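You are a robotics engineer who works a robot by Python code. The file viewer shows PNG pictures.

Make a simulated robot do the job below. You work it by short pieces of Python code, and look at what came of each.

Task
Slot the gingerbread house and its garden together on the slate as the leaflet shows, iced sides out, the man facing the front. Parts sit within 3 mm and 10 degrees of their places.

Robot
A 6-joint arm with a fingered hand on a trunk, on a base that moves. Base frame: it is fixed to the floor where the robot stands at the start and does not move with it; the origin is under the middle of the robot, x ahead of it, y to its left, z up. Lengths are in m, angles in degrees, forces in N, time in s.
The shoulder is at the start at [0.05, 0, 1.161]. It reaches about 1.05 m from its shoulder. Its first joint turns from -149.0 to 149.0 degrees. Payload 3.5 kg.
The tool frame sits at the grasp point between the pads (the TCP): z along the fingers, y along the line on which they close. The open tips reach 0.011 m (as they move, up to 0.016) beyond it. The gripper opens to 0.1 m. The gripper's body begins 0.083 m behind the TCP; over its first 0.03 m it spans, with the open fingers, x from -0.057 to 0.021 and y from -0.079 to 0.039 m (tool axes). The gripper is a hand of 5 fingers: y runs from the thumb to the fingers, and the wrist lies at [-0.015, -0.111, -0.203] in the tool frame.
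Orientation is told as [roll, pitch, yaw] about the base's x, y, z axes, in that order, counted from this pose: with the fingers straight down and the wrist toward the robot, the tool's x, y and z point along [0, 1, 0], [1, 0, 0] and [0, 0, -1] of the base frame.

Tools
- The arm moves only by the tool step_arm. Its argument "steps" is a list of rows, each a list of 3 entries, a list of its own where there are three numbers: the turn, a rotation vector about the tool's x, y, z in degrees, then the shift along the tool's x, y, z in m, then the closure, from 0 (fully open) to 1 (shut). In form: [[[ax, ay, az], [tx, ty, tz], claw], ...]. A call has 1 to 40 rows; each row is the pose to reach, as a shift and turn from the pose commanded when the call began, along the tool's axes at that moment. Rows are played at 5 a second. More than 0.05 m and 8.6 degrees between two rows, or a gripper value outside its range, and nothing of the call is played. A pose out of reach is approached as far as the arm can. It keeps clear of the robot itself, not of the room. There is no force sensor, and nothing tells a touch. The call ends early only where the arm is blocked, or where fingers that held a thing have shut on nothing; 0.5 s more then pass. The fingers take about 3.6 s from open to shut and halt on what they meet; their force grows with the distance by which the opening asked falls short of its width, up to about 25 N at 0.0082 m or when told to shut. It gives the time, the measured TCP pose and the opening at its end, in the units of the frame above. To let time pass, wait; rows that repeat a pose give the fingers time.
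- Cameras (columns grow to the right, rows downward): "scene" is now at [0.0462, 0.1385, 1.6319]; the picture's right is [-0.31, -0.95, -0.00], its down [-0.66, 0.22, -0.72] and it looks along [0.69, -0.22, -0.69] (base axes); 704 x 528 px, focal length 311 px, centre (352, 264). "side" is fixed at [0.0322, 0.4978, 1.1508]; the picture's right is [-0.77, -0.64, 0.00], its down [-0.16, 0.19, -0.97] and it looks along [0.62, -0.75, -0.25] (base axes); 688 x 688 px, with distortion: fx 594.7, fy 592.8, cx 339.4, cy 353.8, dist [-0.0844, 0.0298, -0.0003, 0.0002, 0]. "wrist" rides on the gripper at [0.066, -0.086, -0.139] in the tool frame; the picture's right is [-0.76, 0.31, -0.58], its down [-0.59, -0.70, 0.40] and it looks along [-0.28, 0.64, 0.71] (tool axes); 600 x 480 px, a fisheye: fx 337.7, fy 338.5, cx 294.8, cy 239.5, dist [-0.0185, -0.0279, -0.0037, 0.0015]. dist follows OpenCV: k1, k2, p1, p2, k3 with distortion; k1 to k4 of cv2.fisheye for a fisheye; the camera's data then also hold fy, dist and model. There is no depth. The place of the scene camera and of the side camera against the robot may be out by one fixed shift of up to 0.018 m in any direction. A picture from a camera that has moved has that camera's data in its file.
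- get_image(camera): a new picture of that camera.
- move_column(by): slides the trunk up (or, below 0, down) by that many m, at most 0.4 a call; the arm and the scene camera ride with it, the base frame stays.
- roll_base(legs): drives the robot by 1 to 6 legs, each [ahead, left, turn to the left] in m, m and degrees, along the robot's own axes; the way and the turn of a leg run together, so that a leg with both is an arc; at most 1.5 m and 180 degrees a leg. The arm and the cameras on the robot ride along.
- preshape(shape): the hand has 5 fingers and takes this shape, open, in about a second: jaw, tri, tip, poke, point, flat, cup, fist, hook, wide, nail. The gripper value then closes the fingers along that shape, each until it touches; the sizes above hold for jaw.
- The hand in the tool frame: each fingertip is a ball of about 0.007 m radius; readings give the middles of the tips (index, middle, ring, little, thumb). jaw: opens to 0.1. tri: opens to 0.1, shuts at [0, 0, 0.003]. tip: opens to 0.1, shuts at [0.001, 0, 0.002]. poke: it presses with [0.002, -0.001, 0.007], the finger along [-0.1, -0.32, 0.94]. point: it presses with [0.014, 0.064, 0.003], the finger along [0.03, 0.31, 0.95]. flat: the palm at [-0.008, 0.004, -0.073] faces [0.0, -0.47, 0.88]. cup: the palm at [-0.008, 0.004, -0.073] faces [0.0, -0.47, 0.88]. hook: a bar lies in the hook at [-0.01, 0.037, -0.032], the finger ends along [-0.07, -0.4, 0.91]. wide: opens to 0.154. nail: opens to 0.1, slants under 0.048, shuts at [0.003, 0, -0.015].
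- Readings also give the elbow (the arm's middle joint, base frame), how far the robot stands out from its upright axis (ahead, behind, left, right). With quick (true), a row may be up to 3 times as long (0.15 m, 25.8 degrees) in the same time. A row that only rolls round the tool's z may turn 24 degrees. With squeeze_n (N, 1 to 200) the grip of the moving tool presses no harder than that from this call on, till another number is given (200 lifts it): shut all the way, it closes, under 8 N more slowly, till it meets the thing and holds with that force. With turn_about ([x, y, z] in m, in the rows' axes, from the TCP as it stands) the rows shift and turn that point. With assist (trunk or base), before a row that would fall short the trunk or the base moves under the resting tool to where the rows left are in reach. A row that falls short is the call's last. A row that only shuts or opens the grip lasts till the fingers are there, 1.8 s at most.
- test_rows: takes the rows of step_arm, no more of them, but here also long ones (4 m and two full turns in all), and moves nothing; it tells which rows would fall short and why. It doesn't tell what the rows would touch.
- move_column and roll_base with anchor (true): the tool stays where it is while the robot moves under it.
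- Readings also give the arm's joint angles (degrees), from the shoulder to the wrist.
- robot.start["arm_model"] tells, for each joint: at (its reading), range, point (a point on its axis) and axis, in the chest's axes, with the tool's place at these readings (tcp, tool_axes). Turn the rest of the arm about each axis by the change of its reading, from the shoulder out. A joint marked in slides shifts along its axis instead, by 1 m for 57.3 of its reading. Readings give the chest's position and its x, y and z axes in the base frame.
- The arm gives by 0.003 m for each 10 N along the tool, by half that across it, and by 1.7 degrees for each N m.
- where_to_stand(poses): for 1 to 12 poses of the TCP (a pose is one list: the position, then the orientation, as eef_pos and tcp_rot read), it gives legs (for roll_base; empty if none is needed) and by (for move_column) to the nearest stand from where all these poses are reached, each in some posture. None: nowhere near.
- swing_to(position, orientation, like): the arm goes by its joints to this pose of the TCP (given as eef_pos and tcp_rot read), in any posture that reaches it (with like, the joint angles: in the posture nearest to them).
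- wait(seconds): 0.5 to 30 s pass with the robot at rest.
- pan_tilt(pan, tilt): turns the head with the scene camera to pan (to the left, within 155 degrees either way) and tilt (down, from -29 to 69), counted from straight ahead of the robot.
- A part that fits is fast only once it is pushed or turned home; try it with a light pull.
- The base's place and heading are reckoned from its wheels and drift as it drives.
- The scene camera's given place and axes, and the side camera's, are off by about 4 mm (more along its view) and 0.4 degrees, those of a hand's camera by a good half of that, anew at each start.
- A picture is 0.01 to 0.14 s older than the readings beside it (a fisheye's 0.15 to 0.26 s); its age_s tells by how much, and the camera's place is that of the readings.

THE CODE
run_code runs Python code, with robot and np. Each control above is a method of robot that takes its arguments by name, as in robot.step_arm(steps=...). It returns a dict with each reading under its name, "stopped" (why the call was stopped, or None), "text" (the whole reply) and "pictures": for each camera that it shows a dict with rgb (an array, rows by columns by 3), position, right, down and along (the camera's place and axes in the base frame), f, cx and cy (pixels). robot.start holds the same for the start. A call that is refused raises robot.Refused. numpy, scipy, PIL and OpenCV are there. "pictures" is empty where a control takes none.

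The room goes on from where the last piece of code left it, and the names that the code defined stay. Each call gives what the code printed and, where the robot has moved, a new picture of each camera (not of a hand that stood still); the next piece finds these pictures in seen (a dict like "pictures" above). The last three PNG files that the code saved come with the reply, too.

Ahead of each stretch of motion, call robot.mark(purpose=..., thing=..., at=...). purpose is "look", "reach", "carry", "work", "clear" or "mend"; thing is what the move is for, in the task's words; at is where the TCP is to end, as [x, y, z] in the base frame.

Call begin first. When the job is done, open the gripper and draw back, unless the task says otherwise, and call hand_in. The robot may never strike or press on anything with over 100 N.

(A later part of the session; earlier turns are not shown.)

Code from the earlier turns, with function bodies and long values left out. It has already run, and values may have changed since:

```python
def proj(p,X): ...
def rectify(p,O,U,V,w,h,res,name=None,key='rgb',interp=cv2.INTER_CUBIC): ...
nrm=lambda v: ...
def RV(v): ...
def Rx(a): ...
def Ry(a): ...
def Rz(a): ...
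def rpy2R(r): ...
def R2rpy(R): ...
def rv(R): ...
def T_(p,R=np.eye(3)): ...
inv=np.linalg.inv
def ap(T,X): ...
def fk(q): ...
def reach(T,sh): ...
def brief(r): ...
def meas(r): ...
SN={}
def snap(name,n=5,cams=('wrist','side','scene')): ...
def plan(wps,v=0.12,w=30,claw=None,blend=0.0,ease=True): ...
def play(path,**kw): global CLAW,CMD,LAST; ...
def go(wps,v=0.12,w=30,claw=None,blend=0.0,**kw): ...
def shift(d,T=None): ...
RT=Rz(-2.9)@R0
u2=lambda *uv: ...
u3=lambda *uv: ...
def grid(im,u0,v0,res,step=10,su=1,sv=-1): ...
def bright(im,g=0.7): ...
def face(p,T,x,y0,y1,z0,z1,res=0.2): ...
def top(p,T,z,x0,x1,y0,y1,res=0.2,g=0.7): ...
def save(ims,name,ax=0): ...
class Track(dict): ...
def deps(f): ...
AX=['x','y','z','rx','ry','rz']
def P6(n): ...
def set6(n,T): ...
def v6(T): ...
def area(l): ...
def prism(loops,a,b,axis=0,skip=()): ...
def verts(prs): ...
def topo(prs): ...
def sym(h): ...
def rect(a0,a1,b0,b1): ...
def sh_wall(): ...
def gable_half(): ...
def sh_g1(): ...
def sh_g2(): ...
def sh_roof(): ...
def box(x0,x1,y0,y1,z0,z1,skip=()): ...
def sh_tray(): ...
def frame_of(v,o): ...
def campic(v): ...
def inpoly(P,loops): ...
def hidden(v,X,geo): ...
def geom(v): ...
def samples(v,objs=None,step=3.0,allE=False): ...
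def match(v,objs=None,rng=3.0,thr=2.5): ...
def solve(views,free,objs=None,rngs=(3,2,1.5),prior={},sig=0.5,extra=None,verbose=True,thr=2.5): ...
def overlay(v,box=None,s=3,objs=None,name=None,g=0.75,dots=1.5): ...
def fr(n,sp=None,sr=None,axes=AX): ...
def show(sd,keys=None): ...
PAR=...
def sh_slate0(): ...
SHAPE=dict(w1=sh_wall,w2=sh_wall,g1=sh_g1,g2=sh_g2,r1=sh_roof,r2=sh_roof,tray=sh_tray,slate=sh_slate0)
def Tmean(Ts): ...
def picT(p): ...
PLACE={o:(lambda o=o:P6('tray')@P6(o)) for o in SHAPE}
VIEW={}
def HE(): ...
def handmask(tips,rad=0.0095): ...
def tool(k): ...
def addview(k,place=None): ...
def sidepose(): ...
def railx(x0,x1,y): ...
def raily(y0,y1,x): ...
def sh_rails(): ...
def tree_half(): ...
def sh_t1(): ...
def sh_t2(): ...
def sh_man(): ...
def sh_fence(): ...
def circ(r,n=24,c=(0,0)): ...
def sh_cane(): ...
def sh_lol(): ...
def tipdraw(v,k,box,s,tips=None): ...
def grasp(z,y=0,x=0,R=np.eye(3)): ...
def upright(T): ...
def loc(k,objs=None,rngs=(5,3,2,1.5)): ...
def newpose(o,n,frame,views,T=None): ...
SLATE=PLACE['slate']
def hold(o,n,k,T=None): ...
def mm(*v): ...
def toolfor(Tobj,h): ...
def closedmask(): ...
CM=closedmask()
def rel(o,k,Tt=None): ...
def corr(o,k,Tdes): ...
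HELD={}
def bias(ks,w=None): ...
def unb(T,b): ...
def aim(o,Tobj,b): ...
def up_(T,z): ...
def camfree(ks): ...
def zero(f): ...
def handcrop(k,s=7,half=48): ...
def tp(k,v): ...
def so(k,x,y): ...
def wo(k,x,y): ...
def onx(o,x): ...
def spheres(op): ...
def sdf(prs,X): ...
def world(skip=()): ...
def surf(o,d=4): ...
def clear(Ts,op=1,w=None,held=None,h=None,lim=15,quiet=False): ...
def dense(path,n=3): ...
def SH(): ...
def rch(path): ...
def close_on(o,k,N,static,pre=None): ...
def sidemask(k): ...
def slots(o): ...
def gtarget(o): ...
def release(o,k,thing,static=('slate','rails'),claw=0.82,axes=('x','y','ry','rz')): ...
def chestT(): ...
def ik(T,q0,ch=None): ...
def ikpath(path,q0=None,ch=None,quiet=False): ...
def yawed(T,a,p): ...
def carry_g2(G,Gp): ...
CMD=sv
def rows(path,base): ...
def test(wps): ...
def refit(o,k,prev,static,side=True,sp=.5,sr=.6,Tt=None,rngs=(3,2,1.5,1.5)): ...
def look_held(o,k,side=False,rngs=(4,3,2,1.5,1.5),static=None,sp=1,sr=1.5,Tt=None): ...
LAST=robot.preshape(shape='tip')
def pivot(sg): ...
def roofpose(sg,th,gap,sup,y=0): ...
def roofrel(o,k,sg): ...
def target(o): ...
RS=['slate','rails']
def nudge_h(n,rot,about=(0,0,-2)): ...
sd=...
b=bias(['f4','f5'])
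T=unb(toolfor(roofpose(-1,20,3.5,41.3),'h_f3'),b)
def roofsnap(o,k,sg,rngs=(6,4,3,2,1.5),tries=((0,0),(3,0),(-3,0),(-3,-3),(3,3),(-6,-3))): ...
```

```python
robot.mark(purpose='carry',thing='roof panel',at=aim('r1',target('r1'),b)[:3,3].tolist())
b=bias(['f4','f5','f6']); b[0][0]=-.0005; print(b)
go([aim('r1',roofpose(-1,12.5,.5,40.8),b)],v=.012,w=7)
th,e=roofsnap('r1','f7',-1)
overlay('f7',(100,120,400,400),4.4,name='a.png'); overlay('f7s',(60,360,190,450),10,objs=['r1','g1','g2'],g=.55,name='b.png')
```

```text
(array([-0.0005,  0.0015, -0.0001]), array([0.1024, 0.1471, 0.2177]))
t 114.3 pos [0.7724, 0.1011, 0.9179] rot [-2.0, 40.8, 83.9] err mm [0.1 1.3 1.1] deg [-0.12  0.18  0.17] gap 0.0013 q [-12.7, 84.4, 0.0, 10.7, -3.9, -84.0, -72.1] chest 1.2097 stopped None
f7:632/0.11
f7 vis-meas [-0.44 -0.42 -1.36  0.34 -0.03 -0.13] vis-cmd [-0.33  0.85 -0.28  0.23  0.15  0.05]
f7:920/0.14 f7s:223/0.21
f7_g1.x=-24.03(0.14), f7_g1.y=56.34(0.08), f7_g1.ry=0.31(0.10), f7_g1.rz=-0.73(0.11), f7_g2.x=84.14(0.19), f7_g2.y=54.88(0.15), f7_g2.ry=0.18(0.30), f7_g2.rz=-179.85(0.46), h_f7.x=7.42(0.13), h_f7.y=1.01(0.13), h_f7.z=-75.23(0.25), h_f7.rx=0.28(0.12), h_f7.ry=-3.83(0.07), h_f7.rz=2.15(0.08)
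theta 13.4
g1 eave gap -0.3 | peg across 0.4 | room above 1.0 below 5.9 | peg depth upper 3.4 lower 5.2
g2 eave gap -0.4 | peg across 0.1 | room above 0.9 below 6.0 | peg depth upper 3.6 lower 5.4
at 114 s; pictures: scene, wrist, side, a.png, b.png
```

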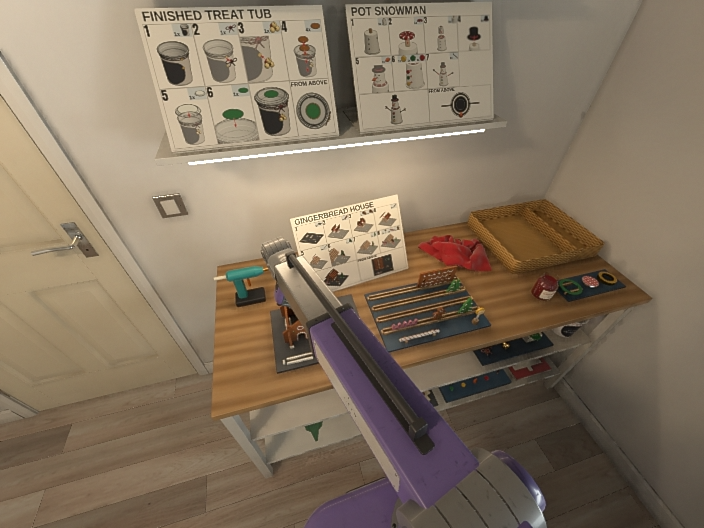

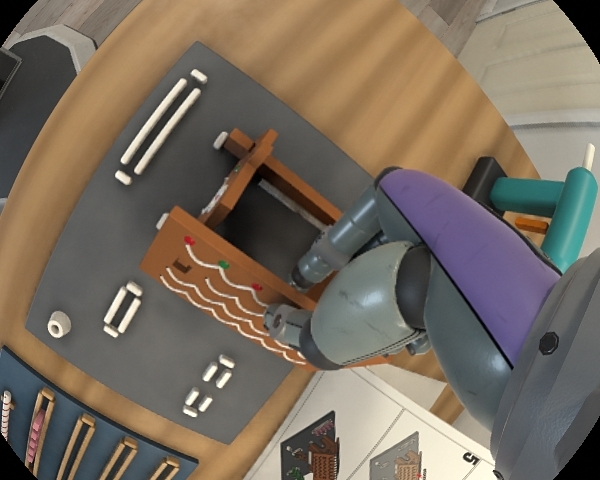

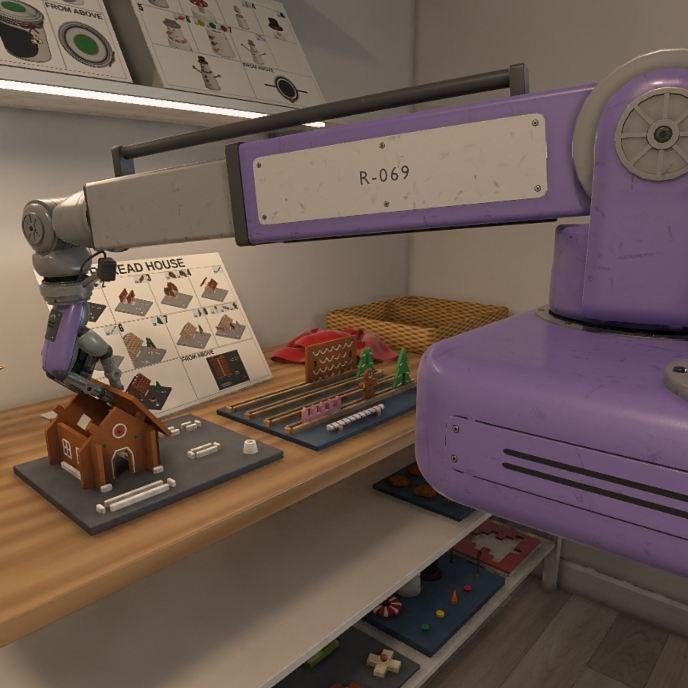

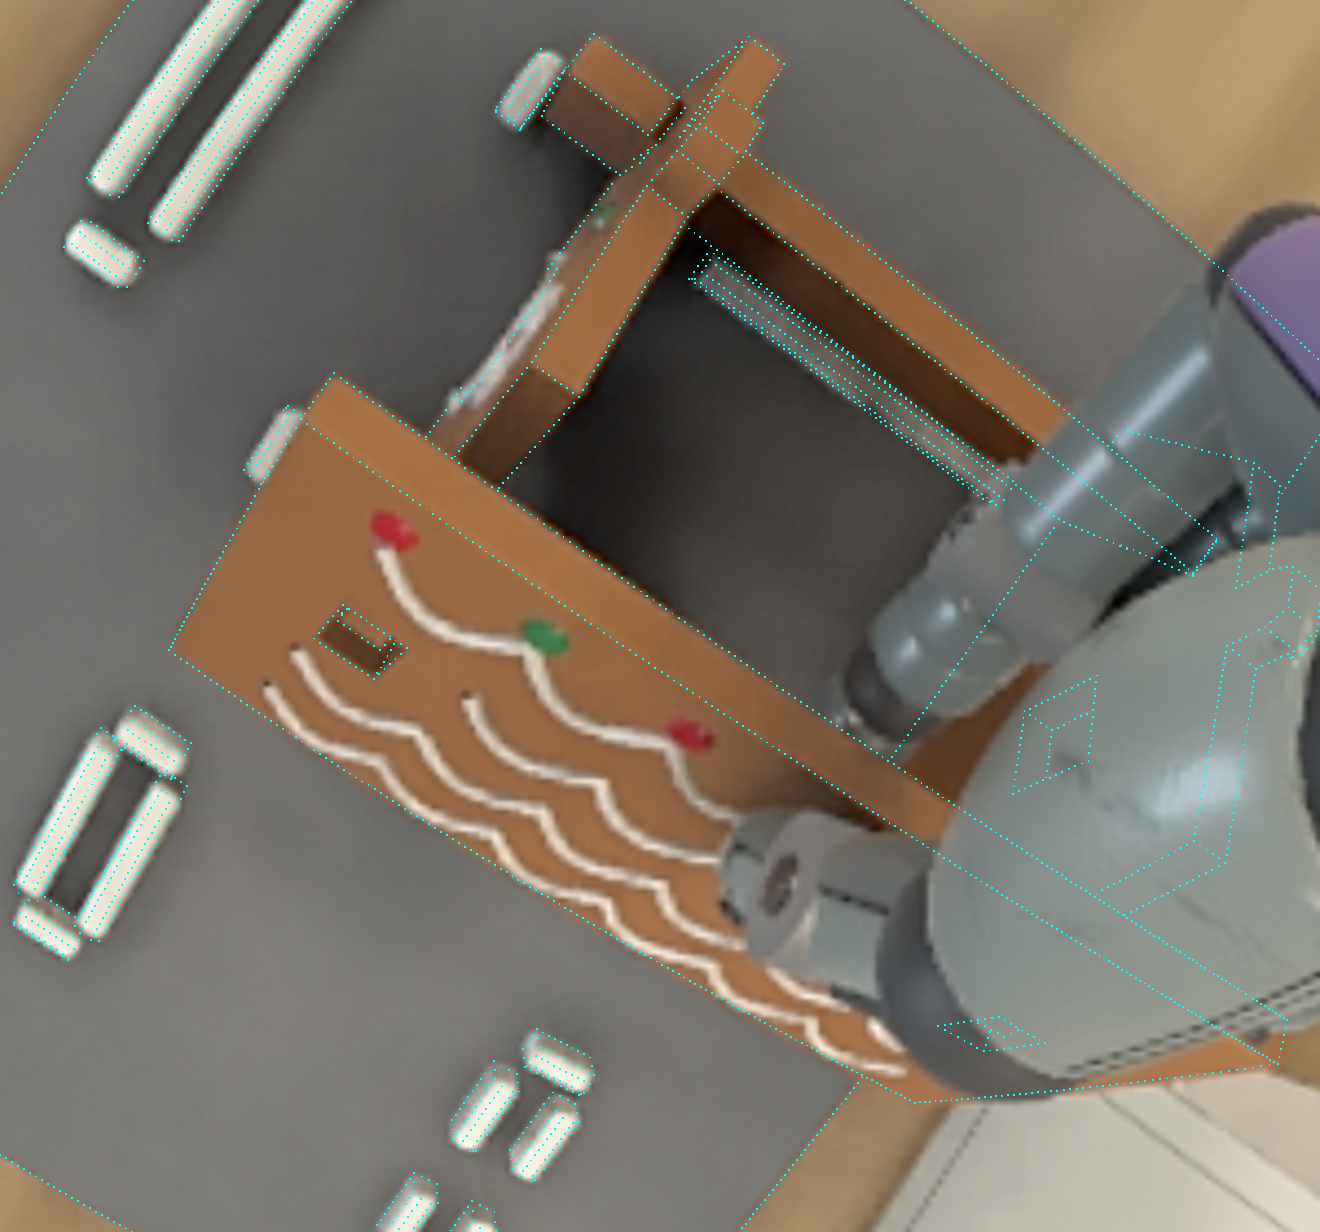

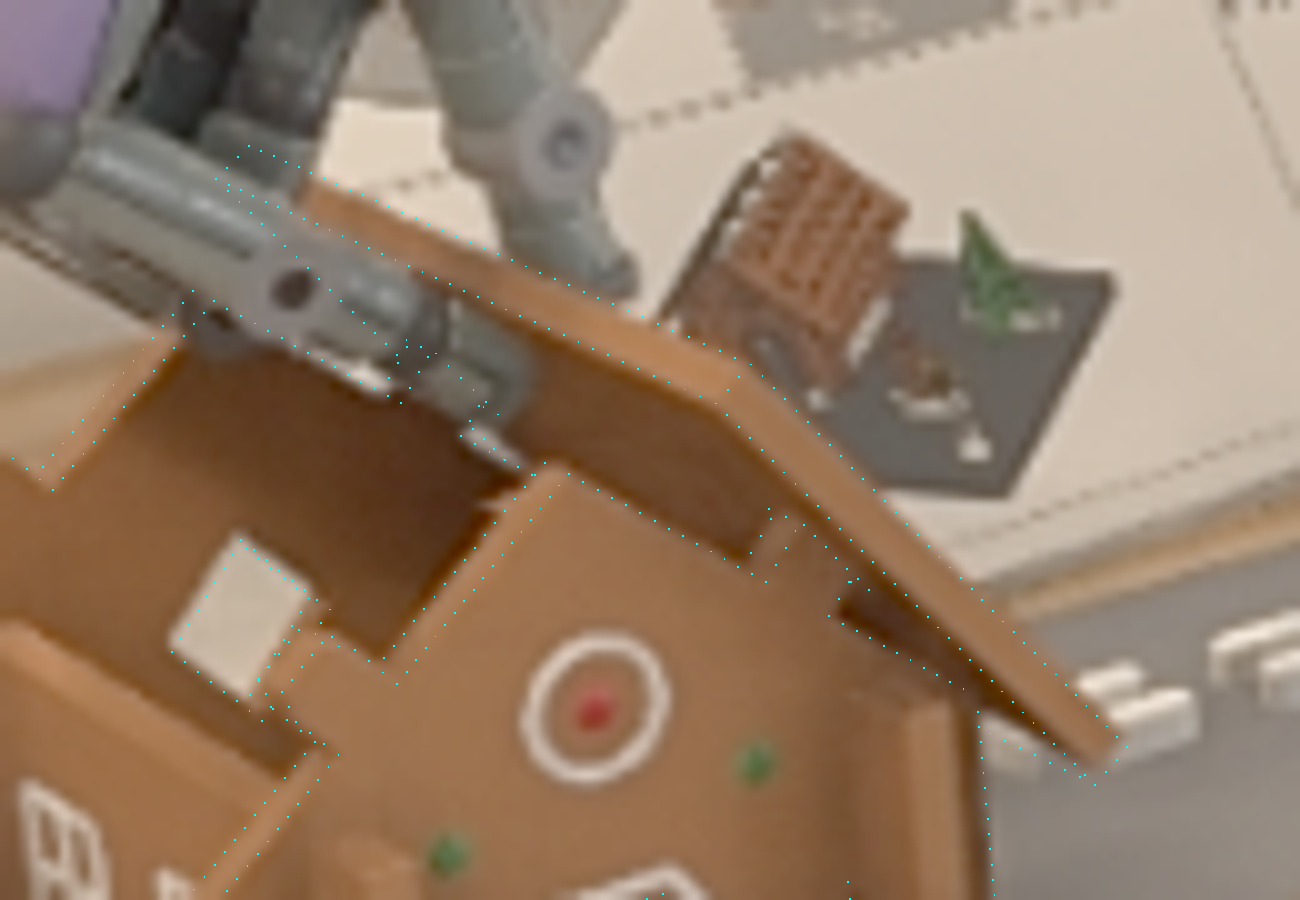

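```python
w_={'other':(roofpose(1,0,0,38.7),SHAPE['r2']())}
print('mirror check'); clear(tool('f7'),0,w=w_); clear(tool('f7'),.6,w=w_)
b=bias(['f5','f6','f7']); b[0][0]=-.0003; b[0][1]=.001; print(b)
set6('h_tmp',P6('h_f7')); PAR['h_tmp.z']=-74.8; PAR['h_tmp.x']=7.2
def rp(sg,th,gap,sup,relax,b,base='h_tmp'):
    set6('h_tmp2',P6(base)); nudge_h('h_tmp2',[0,relax,0]); return unb(toolfor(roofpose(sg,th,gap,sup),'h_tmp2'),b)
wps=[rp(-1,9,0,40.8,.5,b),rp(-1,4.5,0,40.5,1.2,b),rp(-1,0.3,0,40.2,2,b)]
clear(wps,1,w=world(['r1']))
go(wps,v=.015,w=8)
th,e=roofsnap('r1','f8',-1)
overlay('f8',(100,120,400,400),4.4,name='a.png'); overlay('f8s',(20,340,190,460),8,objs=['r1','g1','g2'],g=.55,name='b.png')
```

```text
mirror check
clear 1 {'other': (2.7, 'i1.7', 0)}
clear 1 {'other': (-0.7, 'i1.7', 0)}
(array([-0.0003,  0.001 , -0.0002]), array([0.058 , 0.0925, 0.1215]))
clear 3 {}
t 116.3 pos [0.7719, 0.1127, 0.9086] rot [-3.1, 51.5, 83.0] err mm [-0.7  1.9  0.4] deg [0.09 0.07 0.11] gap 0.0013 q [-17.0, 82.8, 0.0, 11.8, -14.2, -86.6, -66.7] chest 1.2097 stopped None
f8:688/0.12
f8 vis-meas [ 0.44 -0.66  0.03  0.07 -0.12 -0.03] vis-cmd [-0.31  1.23  0.42  0.16 -0.05  0.08]
f8:996/0.14 f8s:202/0.20
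f8_g1.x=-24.05(0.12), f8_g1.y=56.20(0.08), f8_g1.ry=0.42(0.09), f8_g1.rz=-0.85(0.09), f8_g2.x=84.15(0.20), f8_g2.y=54.93(0.16), f8_g2.ry=0.15(0.40), f8_g2.rz=-179.84(0.50), h_f8.x=4.81(0.11), h_f8.y=1.07(0.13), h_f8.z=-75.53(0.25), h_f8.rx=0.42(0.12), h_f8.ry=-1.88(0.07), h_f8.rz=2.33(0.07)
theta 0.4
g1 eave gap -0.0 | peg across 0.0 | room above 3.4 below 3.2 | peg depth upper 11.8 lower 11.9
g2 eave gap 0.0 | peg across -0.2 | room above 3.3 below 3.3 | peg depth upper 11.7 lower 11.8
at 116 s; pictures: scene, wrist, side, a.png, b.png
```

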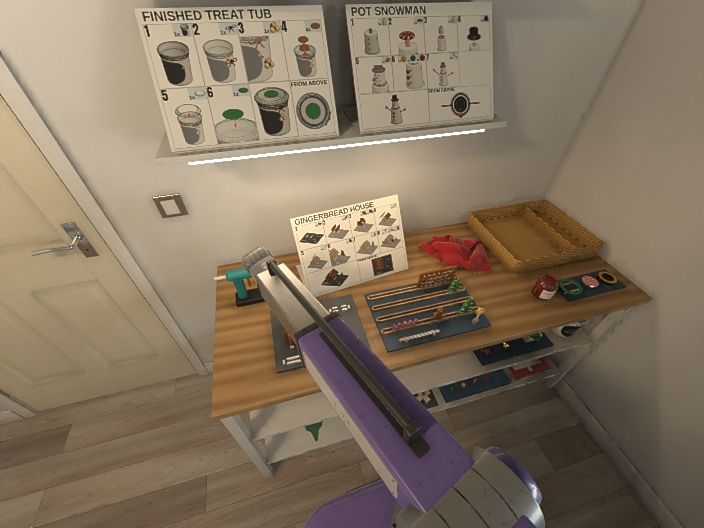

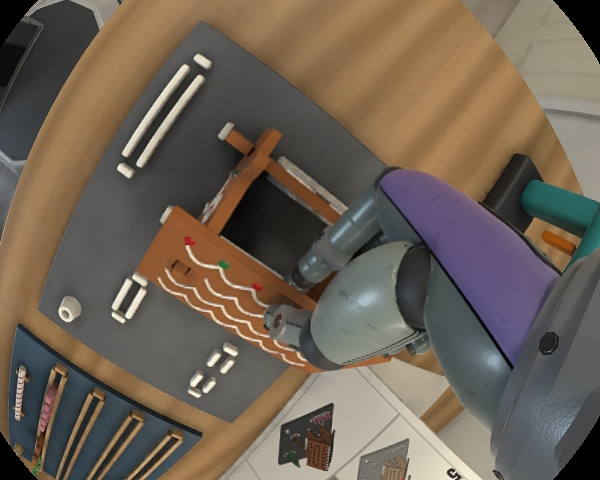

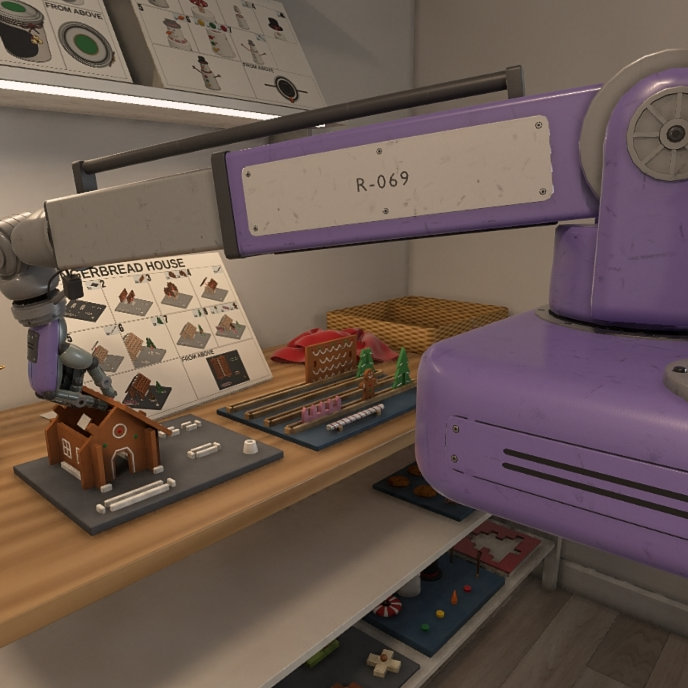

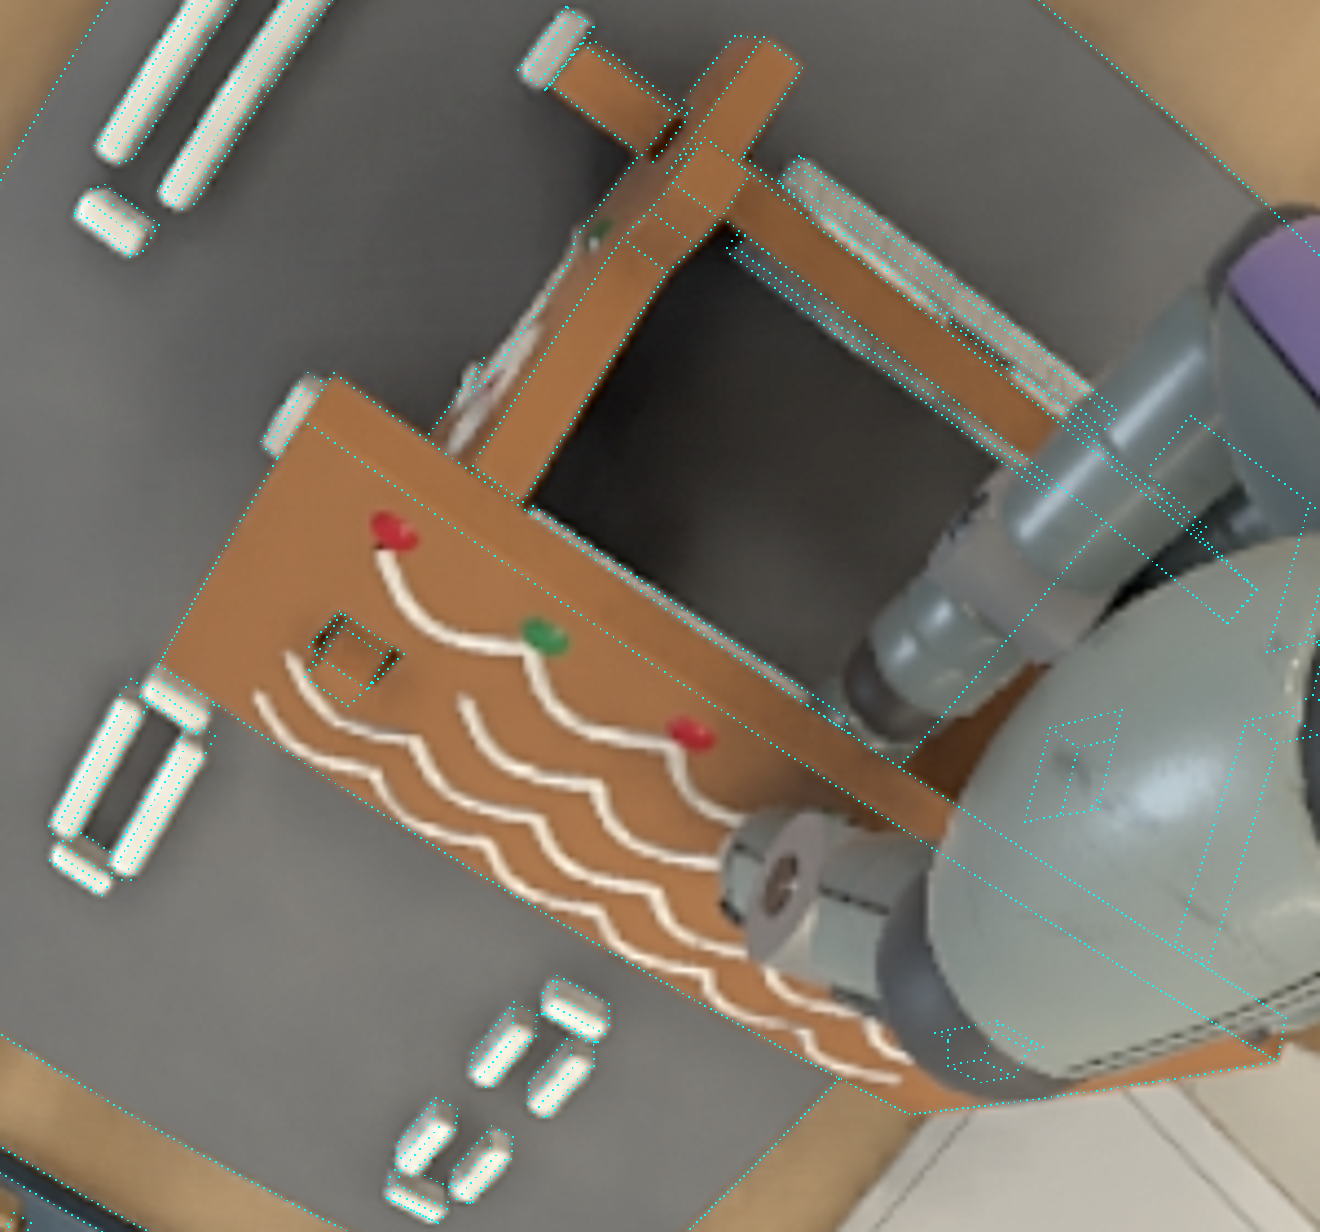

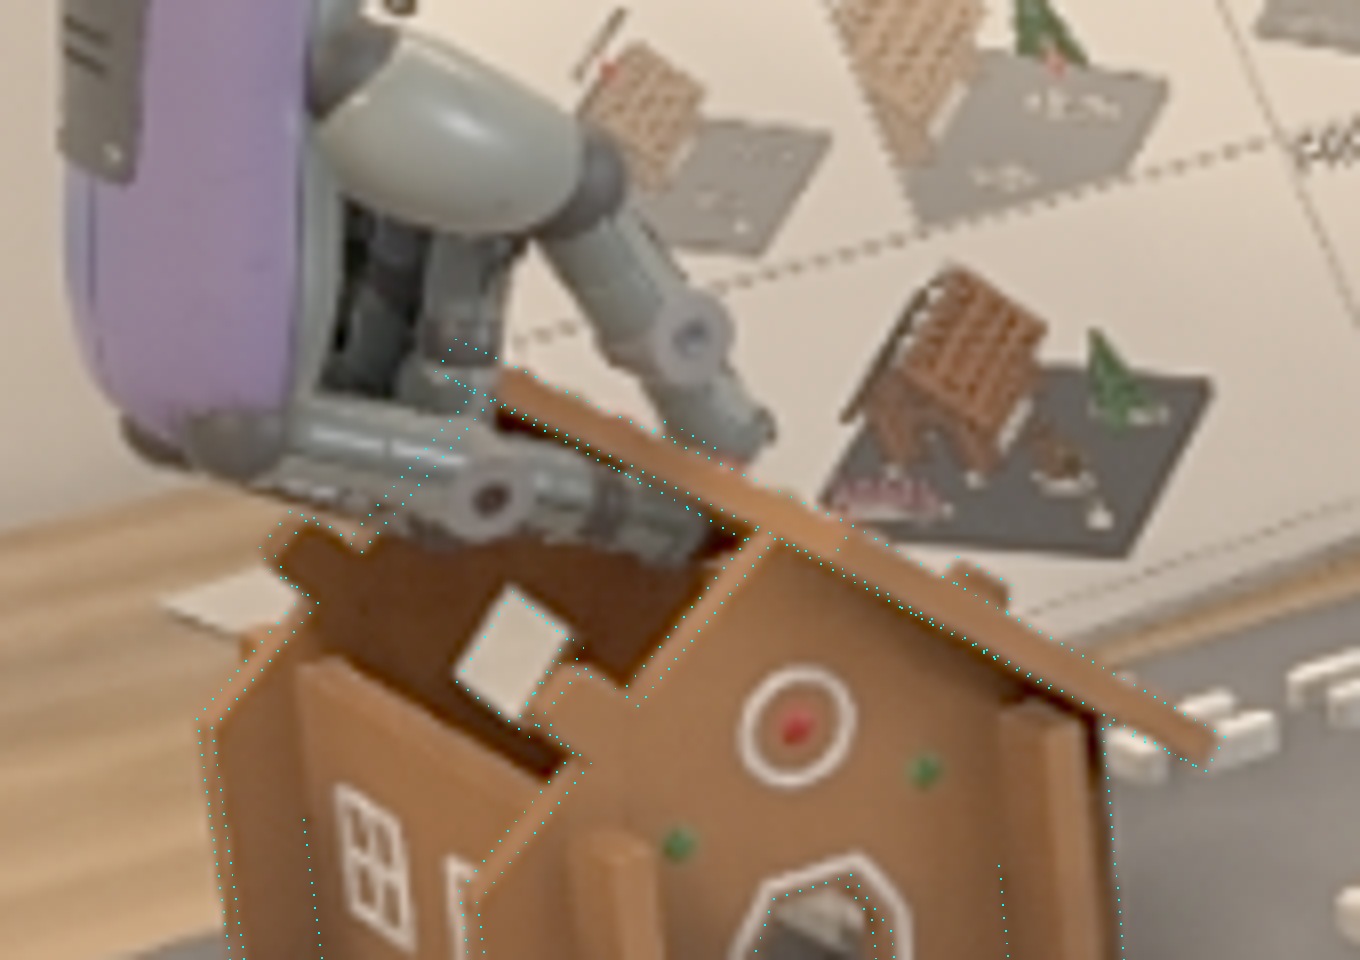

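```python
T=CMD@T_(mm(0,0,1.0))
robot.mark(purpose='clear',thing='roof panel',at=(CMD@T_(mm(0,0,-30)))[:3,3].tolist())
play([(T,1.0),(T,0.87)]); print(LAST['fingertips'])
snap('f9'); newpose('r1','p_r1',SLATE,[],VIEW['f8']['objs']['r1']()); addview('f9'); VIEW['f9s']['mask']=sidemask('f9'); loc('f9',objs=['slate','rails'])
sd=solve(['f9','f9s'],fr('p_r1',2,1),objs=['r1'],rngs=(4,3,2,1.5)); print(rel('r1','f9')); roofrel('r1','f9',-1)
print(ap(inv(PLACE['r1']())@tool('f9'),SN['f9']['tips'])*1000); print(ap(inv(VIEW['f8']['objs']['r1']())@tool('f8'),SN['f8']['tips'])*1000)
save([overlay(k+'s',(40,360,140,430),10,objs=['none'],g=.55) for k in('f8','f9')],'b.png')
```

```text
t 118.0 pos [0.7713, 0.111, 0.9093] rot [-3.1, 51.5, 83.0] err mm [-1.3  1.   1.7] deg [0.09 0.07 0.11] gap 0.014 q [-16.9, 82.8, 0.0, 11.8, -14.1, -86.6, -66.8] chest 1.2097 stopped None
[[0.0016, 0.0145, 0.0028], [-0.0076, -0.0128, -0.0348], [-0.0226, -0.0181, -0.0458], [-0.0331, -0.0169, -0.0543], [0.0002, -0.0147, 0.0035]]
f9:662/0.11
f9 vis-meas [ 0.69  0.04 -1.39  0.01  0.13 -0.03] vis-cmd [-0.62  1.01  0.32  0.1   0.21  0.08]
f9:157/0.24 f9s:56/0.20
[-0.3   0.32 -0.07  0.13 -0.11 -0.11]
theta 0.1
g1 eave gap 0.2 | peg across -0.1 | room above 3.2 below 3.4 | peg depth upper 11.8 lower 11.8
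g2 eave gap 0.4 | peg across -0.4 | room above 2.9 below 3.7 | peg depth upper 11.6 lower 11.6
[[ 11.8739   0.8591  71.5149]
 [-14.6733  -7.1584 109.9161]
 [-20.1941 -21.9005 121.1536]
 [-19.1313 -32.3914 129.6831]
 [-17.3656   0.5007  71.6352]]
[[  8.4467   0.2084  72.1882]
 [-16.4448  -6.8273 125.5839]
 [-19.8677 -22.0469 131.9097]
 [-18.0836 -30.962  139.5201]
 [-10.2844   1.4828  73.4928]]
at 118 s; pictures: scene, wrist, side, b.png
```

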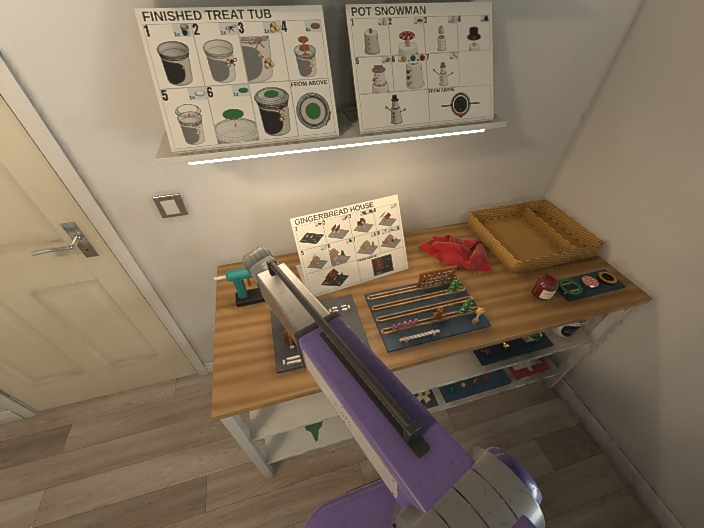

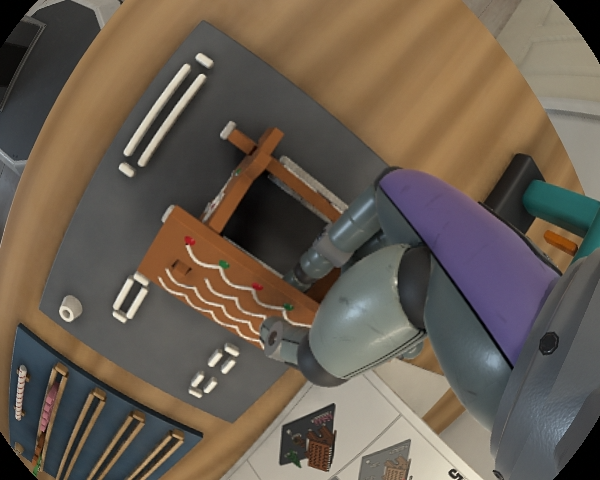

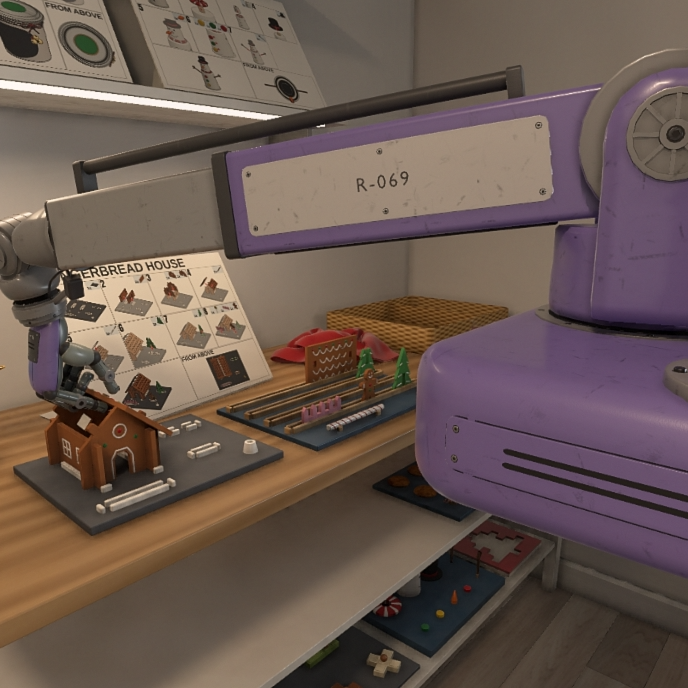

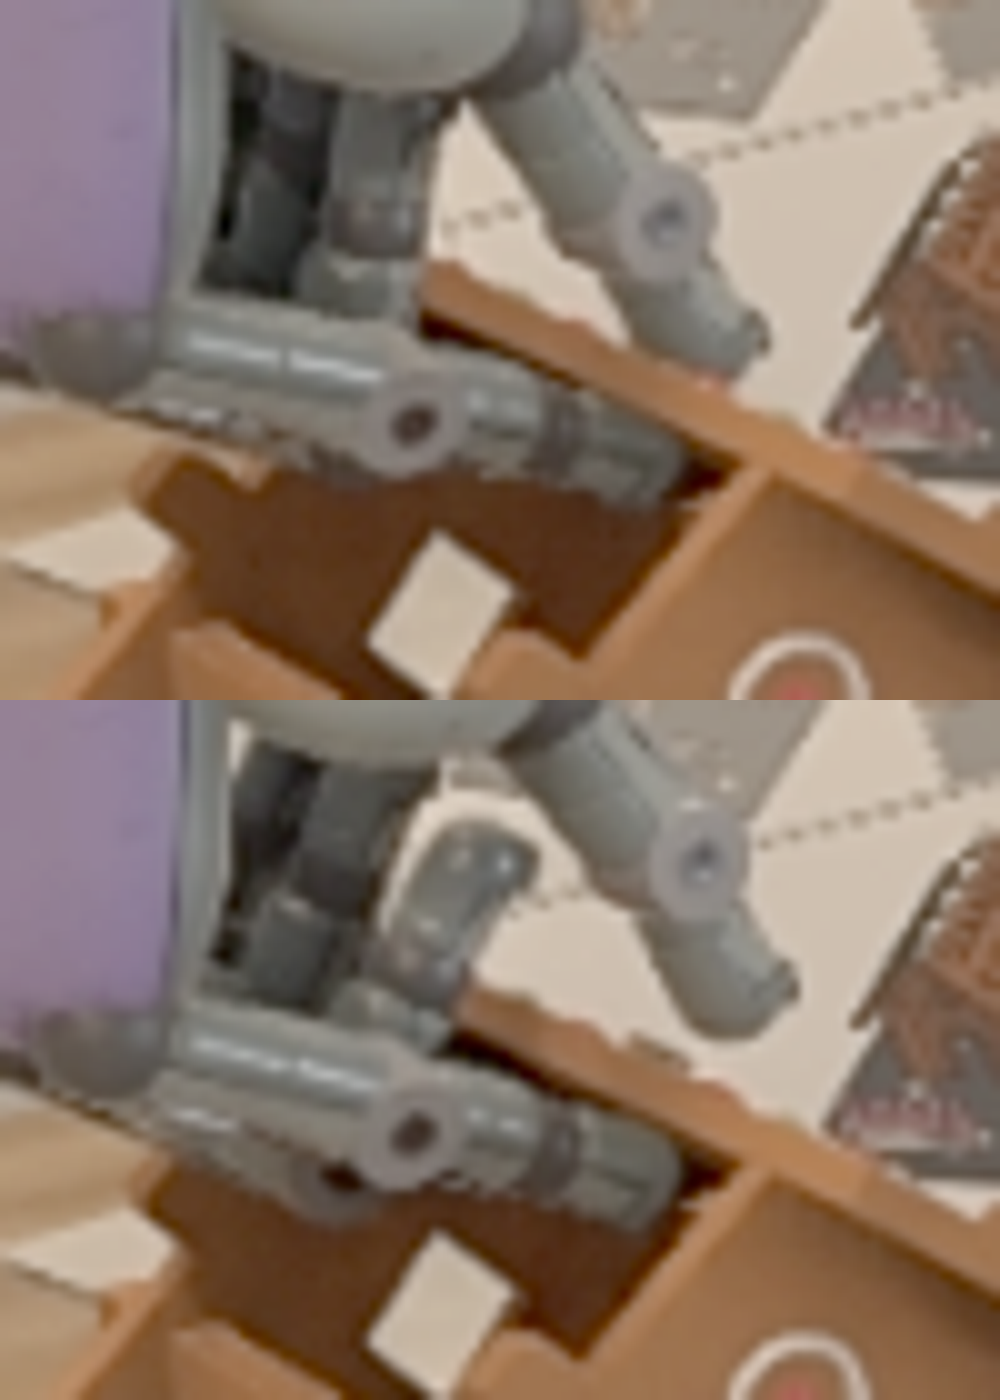

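```python
G=unb(upright(PLACE['r2']())@grasp(PAR['rH']-6.5,x=-1.6,y=-.7,R=Ry(-2)),(mm(.3,.3,.3),np.zeros(3)))
w1_=CMD@T_(mm(0,2,-12)); w2_=CMD@T_(mm(0,2,-30))
w3_=T_(w2_[:3,3]+mm(0,-8,36),Rx(10)@w2_[:3,:3])
wps=[w1_,w2_,w3_,T_([.775,-.12,.965],Rx(-10)@Rz(40)@RT),shift(mm(0,50,55),G),up_(G,30),up_(G,8)]
path=plan(wps,v=[.025,.05,.08,.17,.17,.1,.04],w=35,blend=.2); path=[(T,.87 if i<2 else .82) for i,(T,c) in enumerate(path)]
ikpath(path); c=clear(dense(path)[6:],1); print(len(path))
if min(v[0] for v in c.values())>2 and test(path):
    robot.mark(purpose='reach',thing='second roof panel',at=G[:3,3].tolist())
    play(path); snap('g1'); addview('g1'); loc('g1',objs=['tray','r2','t1','man','fence'])
    print(ap(inv(PLACE['r2']())@tool('g1'),SN['g1']['tips'])*1000)
    overlay('g1s',(20,370,200,500),7,name='b.png',objs=['r1','g1','g2'])
```

```text
end q [ 37.8  80.2  12.2  28.4 -50.5 -47.9] margin [109.2  42.2   6.  135.6  26.8 103.3] maxstep 3.9
clear 81 {'r1': (4.1, 'i3.0', 0), 'r2': (4.0, 'i3.0', 80)}
29
every row is in reach
t 125.0 pos [0.7945, -0.4048, 0.895] rot [-0.1, -2.0, -2.2] err mm [-1.4  1.2  0.9] deg [-0.1   0.    0.11] gap 0.0239 q [37.6, 80.4, 0.0, 12.0, 28.2, -50.4, -47.8] chest 1.2091 stopped None
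g1:391/0.13
g1 vis-meas [ 1.04 -0.72 -0.43 -0.15 -0.04 -0.01] vis-cmd [-0.32  0.48  0.48 -0.25 -0.03  0.1 ]
[[ 14.1239   0.3701  84.1019]
 [-14.3379  -8.1362 118.1651]
 [-20.1518 -23.1141 125.8502]
 [-19.4217 -33.0733 135.1196]
 [-19.137   -0.1977  82.3638]]
at 125 s; pictures: scene, wrist, side, b.png
```

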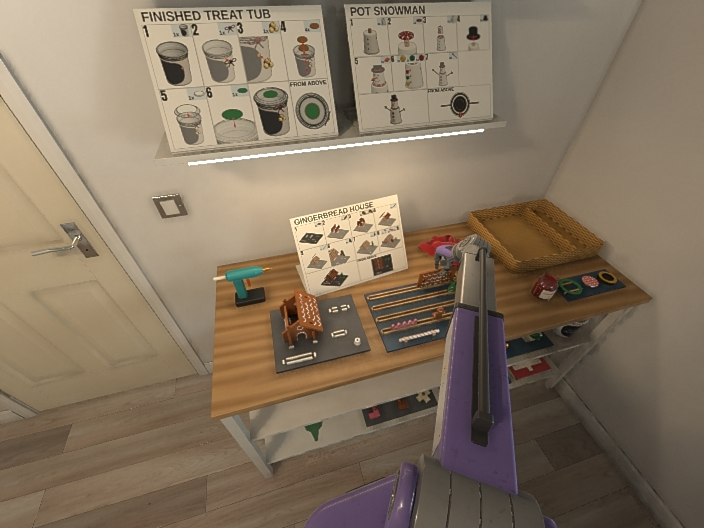

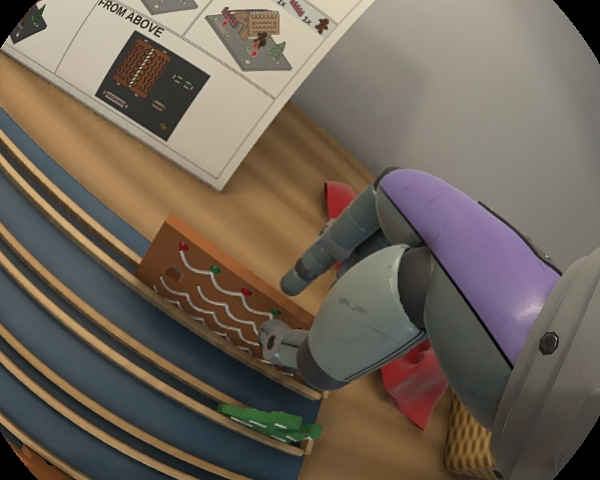

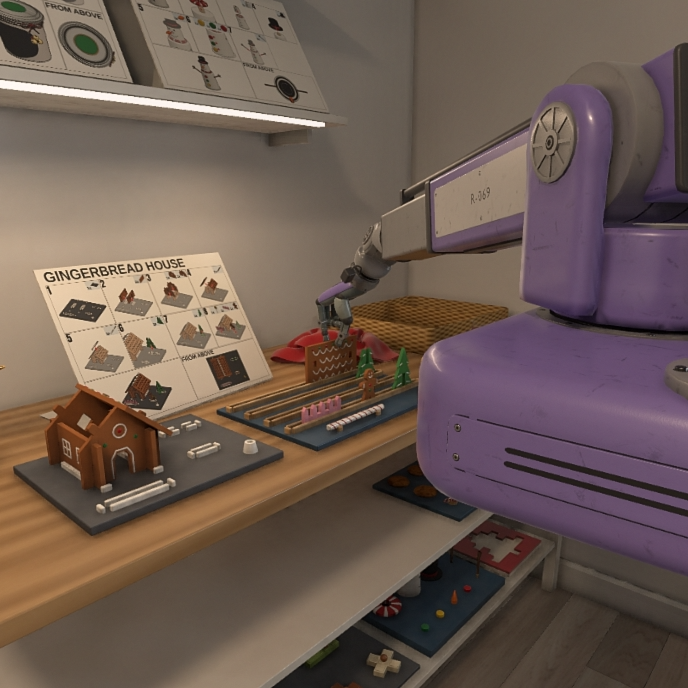

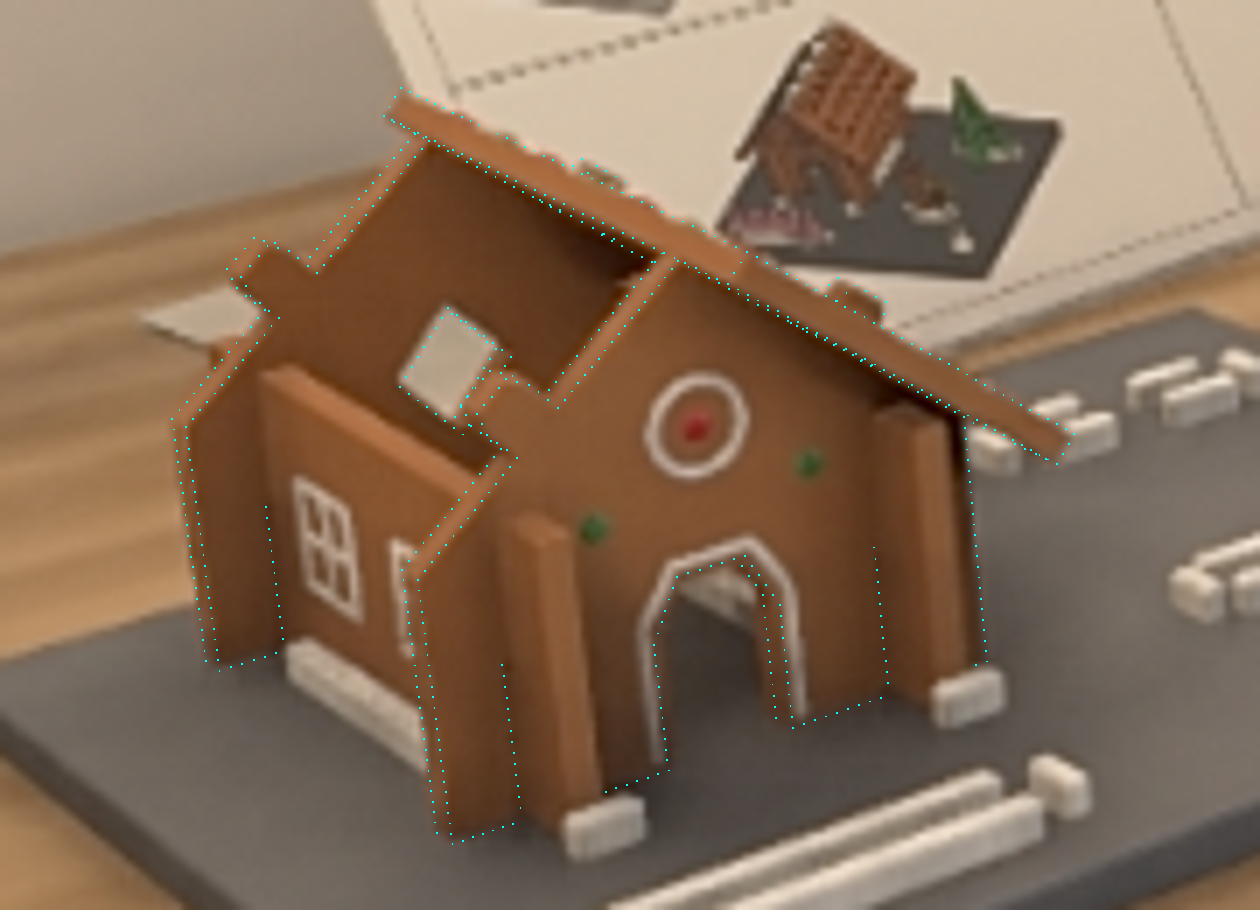

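```python
go([shift(mm(.3,0,-7.9))],v=.03)
close_on('r2','g2',6,['tray','t1','man','fence'])
print(ap(inv(VIEW['g2']['objs']['r2']())@tool('g2'),SN['g2']['tips'])*1000)
b=(mm(-1.3,.5,.5),np.zeros(3)); set6('h_tmp',P6(HELD['r2'])); nudge_h('h_tmp',[0,-3,2.5])
Gp=unb(toolfor(roofpose(1,27,8,41.5),'h_tmp'),b)
wps=[up_(CMD,22),yawed(CMD,-8,CMD[:3,3]+mm(-5,70,60)),yawed(CMD,-55,[.78,-.10,1.012]),yawed(CMD,-85,[.775,.09,1.03]),T_(Gp[:3,3]+mm(0,12,72),Rx(10)@Rz(-93)@RT),shift(mm(0,10,28),Gp),Gp]
path=plan(wps,v=[.04,.1,.16,.16,.11,.08,.05],w=30,blend=.3); Q,m=ikpath(path); c=clear(dense(path)[6:],0,held='r2')
ikpath([aim('r2',roofpose(1,t,0,41),b) for t in (20,13)],Q[-1])
clear([unb(toolfor(roofpose(1,t,0,41),'h_tmp'),b) for t in (20,13)],0,w=world(['r2']))
if test(path) and min(v[0] for v in c.values())>4 and LAST['finger_gap']<.006:
    robot.mark(purpose='carry',thing='second roof panel',at=aim('r2',roofpose(1,13,0,41),b)[:3,3].tolist())
    play(path); HELD['r2']='h_tmp'; roofsnap('r2','g3',1); print(LAST['fingertips'])
    overlay('g3',(60,80,460,480),3.2,name='a.png'); overlay('g3s',(0,320,200,520),6,name='b.png',objs=['r1','r2','g1','g2'])
```

```text
t 125.8 pos [0.7949, -0.4049, 0.8869] rot [-0.1, -2.1, -2.3] err mm [-1.3  1.1  0.7] deg [-0.1  -0.1   0.01] gap 0.0239 q [37.6, 79.8, 0.0, 12.2, 28.4, -49.9, -48.2] chest 1.2091 stopped None
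t 128.8 pos [0.7948, -0.4049, 0.8871] rot [-0.1, -2.0, -2.2] err mm [-1.4  1.1  0.9] deg [-0.1   0.    0.11] gap 0.0023 q [37.6, 79.8, 0.0, 12.2, 28.4, -49.9, -48.1] chest 1.2091 stopped None
[[0.0015, 0.0128, 0.0032], [-0.0091, -0.0107, -0.0337], [-0.0228, -0.0179, -0.0453], [-0.0315, -0.0174, -0.0545], [0.0005, -0.0042, 0.003]]
g2:256/0.17
g2 vis-meas [ 1.24 -0.03 -0.39 -0.14  0.02 -0.01] vis-cmd [-0.11  1.07  0.51 -0.24  0.02  0.09]
g2:148/0.40
h_g2.x=2.28(0.16), h_g2.y=0.68(0.15), h_g2.z=-77.51(0.38), h_g2.rx=0.50(0.15), h_g2.ry=-0.75(0.10), h_g2.rz=0.76(0.10)
moved [ 3.22  0.44  0.94  0.24 -2.48  0.86]
[[ 11.5049   1.3209  74.1545]
 [-11.6474  -8.6444 111.4491]
 [-18.8751 -22.146  123.2624]
 [-18.3696 -30.7718 132.5317]
 [ -5.5028   0.5494  74.5842]]
end q [-15.1  85.8  10.2  -8.8 -91.2 111.4] margin [109.3  42.    4.6 125.1  11.7  58.6] maxstep 13.2
clear 90 {'r2/g1': (13.9, 89), 'r2/g2': (9.4, 89), 'r2/tray': (6.6, 0)}
end q [ -9.6  84.4   8.9   1.  -85.  103.2] margin [134.4  46.4   8.9 158.3  27.4  65.2] maxstep 6.7
clear 2 {'r1': (0.6, 'i1.8', 1)}
every row is in reach
t 136.2 pos [0.775, 0.1656, 0.9287] rot [-2.0, 26.7, -97.0] err mm [-1.   1.7 -0. ] deg [-0.05 -0.04  0.06] gap 0.0023 q [-15.3, 85.8, 0.0, 10.1, -9.0, -91.3, 111.5] chest 1.21 stopped None
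g3:356/0.10
g3 vis-meas [-0.13 -0.34 -0.04 -0.07  0.07  0.03] vis-cmd [-1.15  1.35 -0.08 -0.12  0.03  0.1 ]
g3:573/0.16 g3s:212/0.34
g3_g1.x=-23.90(0.27), g3_g1.y=56.25(0.16), g3_g1.ry=0.26(0.28), g3_g1.rz=-0.80(0.29), g3_g2.x=84.05(0.13), g3_g2.y=54.89(0.12), g3_g2.ry=0.44(0.12), g3_g2.rz=-180.22(0.20), h_g3.x=10.95(0.12), h_g3.y=0.97(0.13), h_g3.z=-78.96(0.21), h_g3.rx=1.00(0.13), h_g3.ry=-7.15(0.08), h_g3.rz=-0.96(0.08)
theta 30.5
g1 eave gap 8.3 | peg across 1.9 | room above 1.4 below 6.3 | peg depth upper -16.6 lower -12.7
g2 eave gap 0.8 | peg across 0.4 | room above 1.4 below 6.3 | peg depth upper -9.1 lower -5.2
[[0.0011, 0.0151, 0.0036], [-0.0094, -0.0142, -0.046], [-0.0225, -0.0189, -0.0554], [-0.0324, -0.0178, -0.0628], [0.0023, -0.0036, 0.0037]]
at 136 s; pictures: scene, wrist, side, a.png, b.png
```

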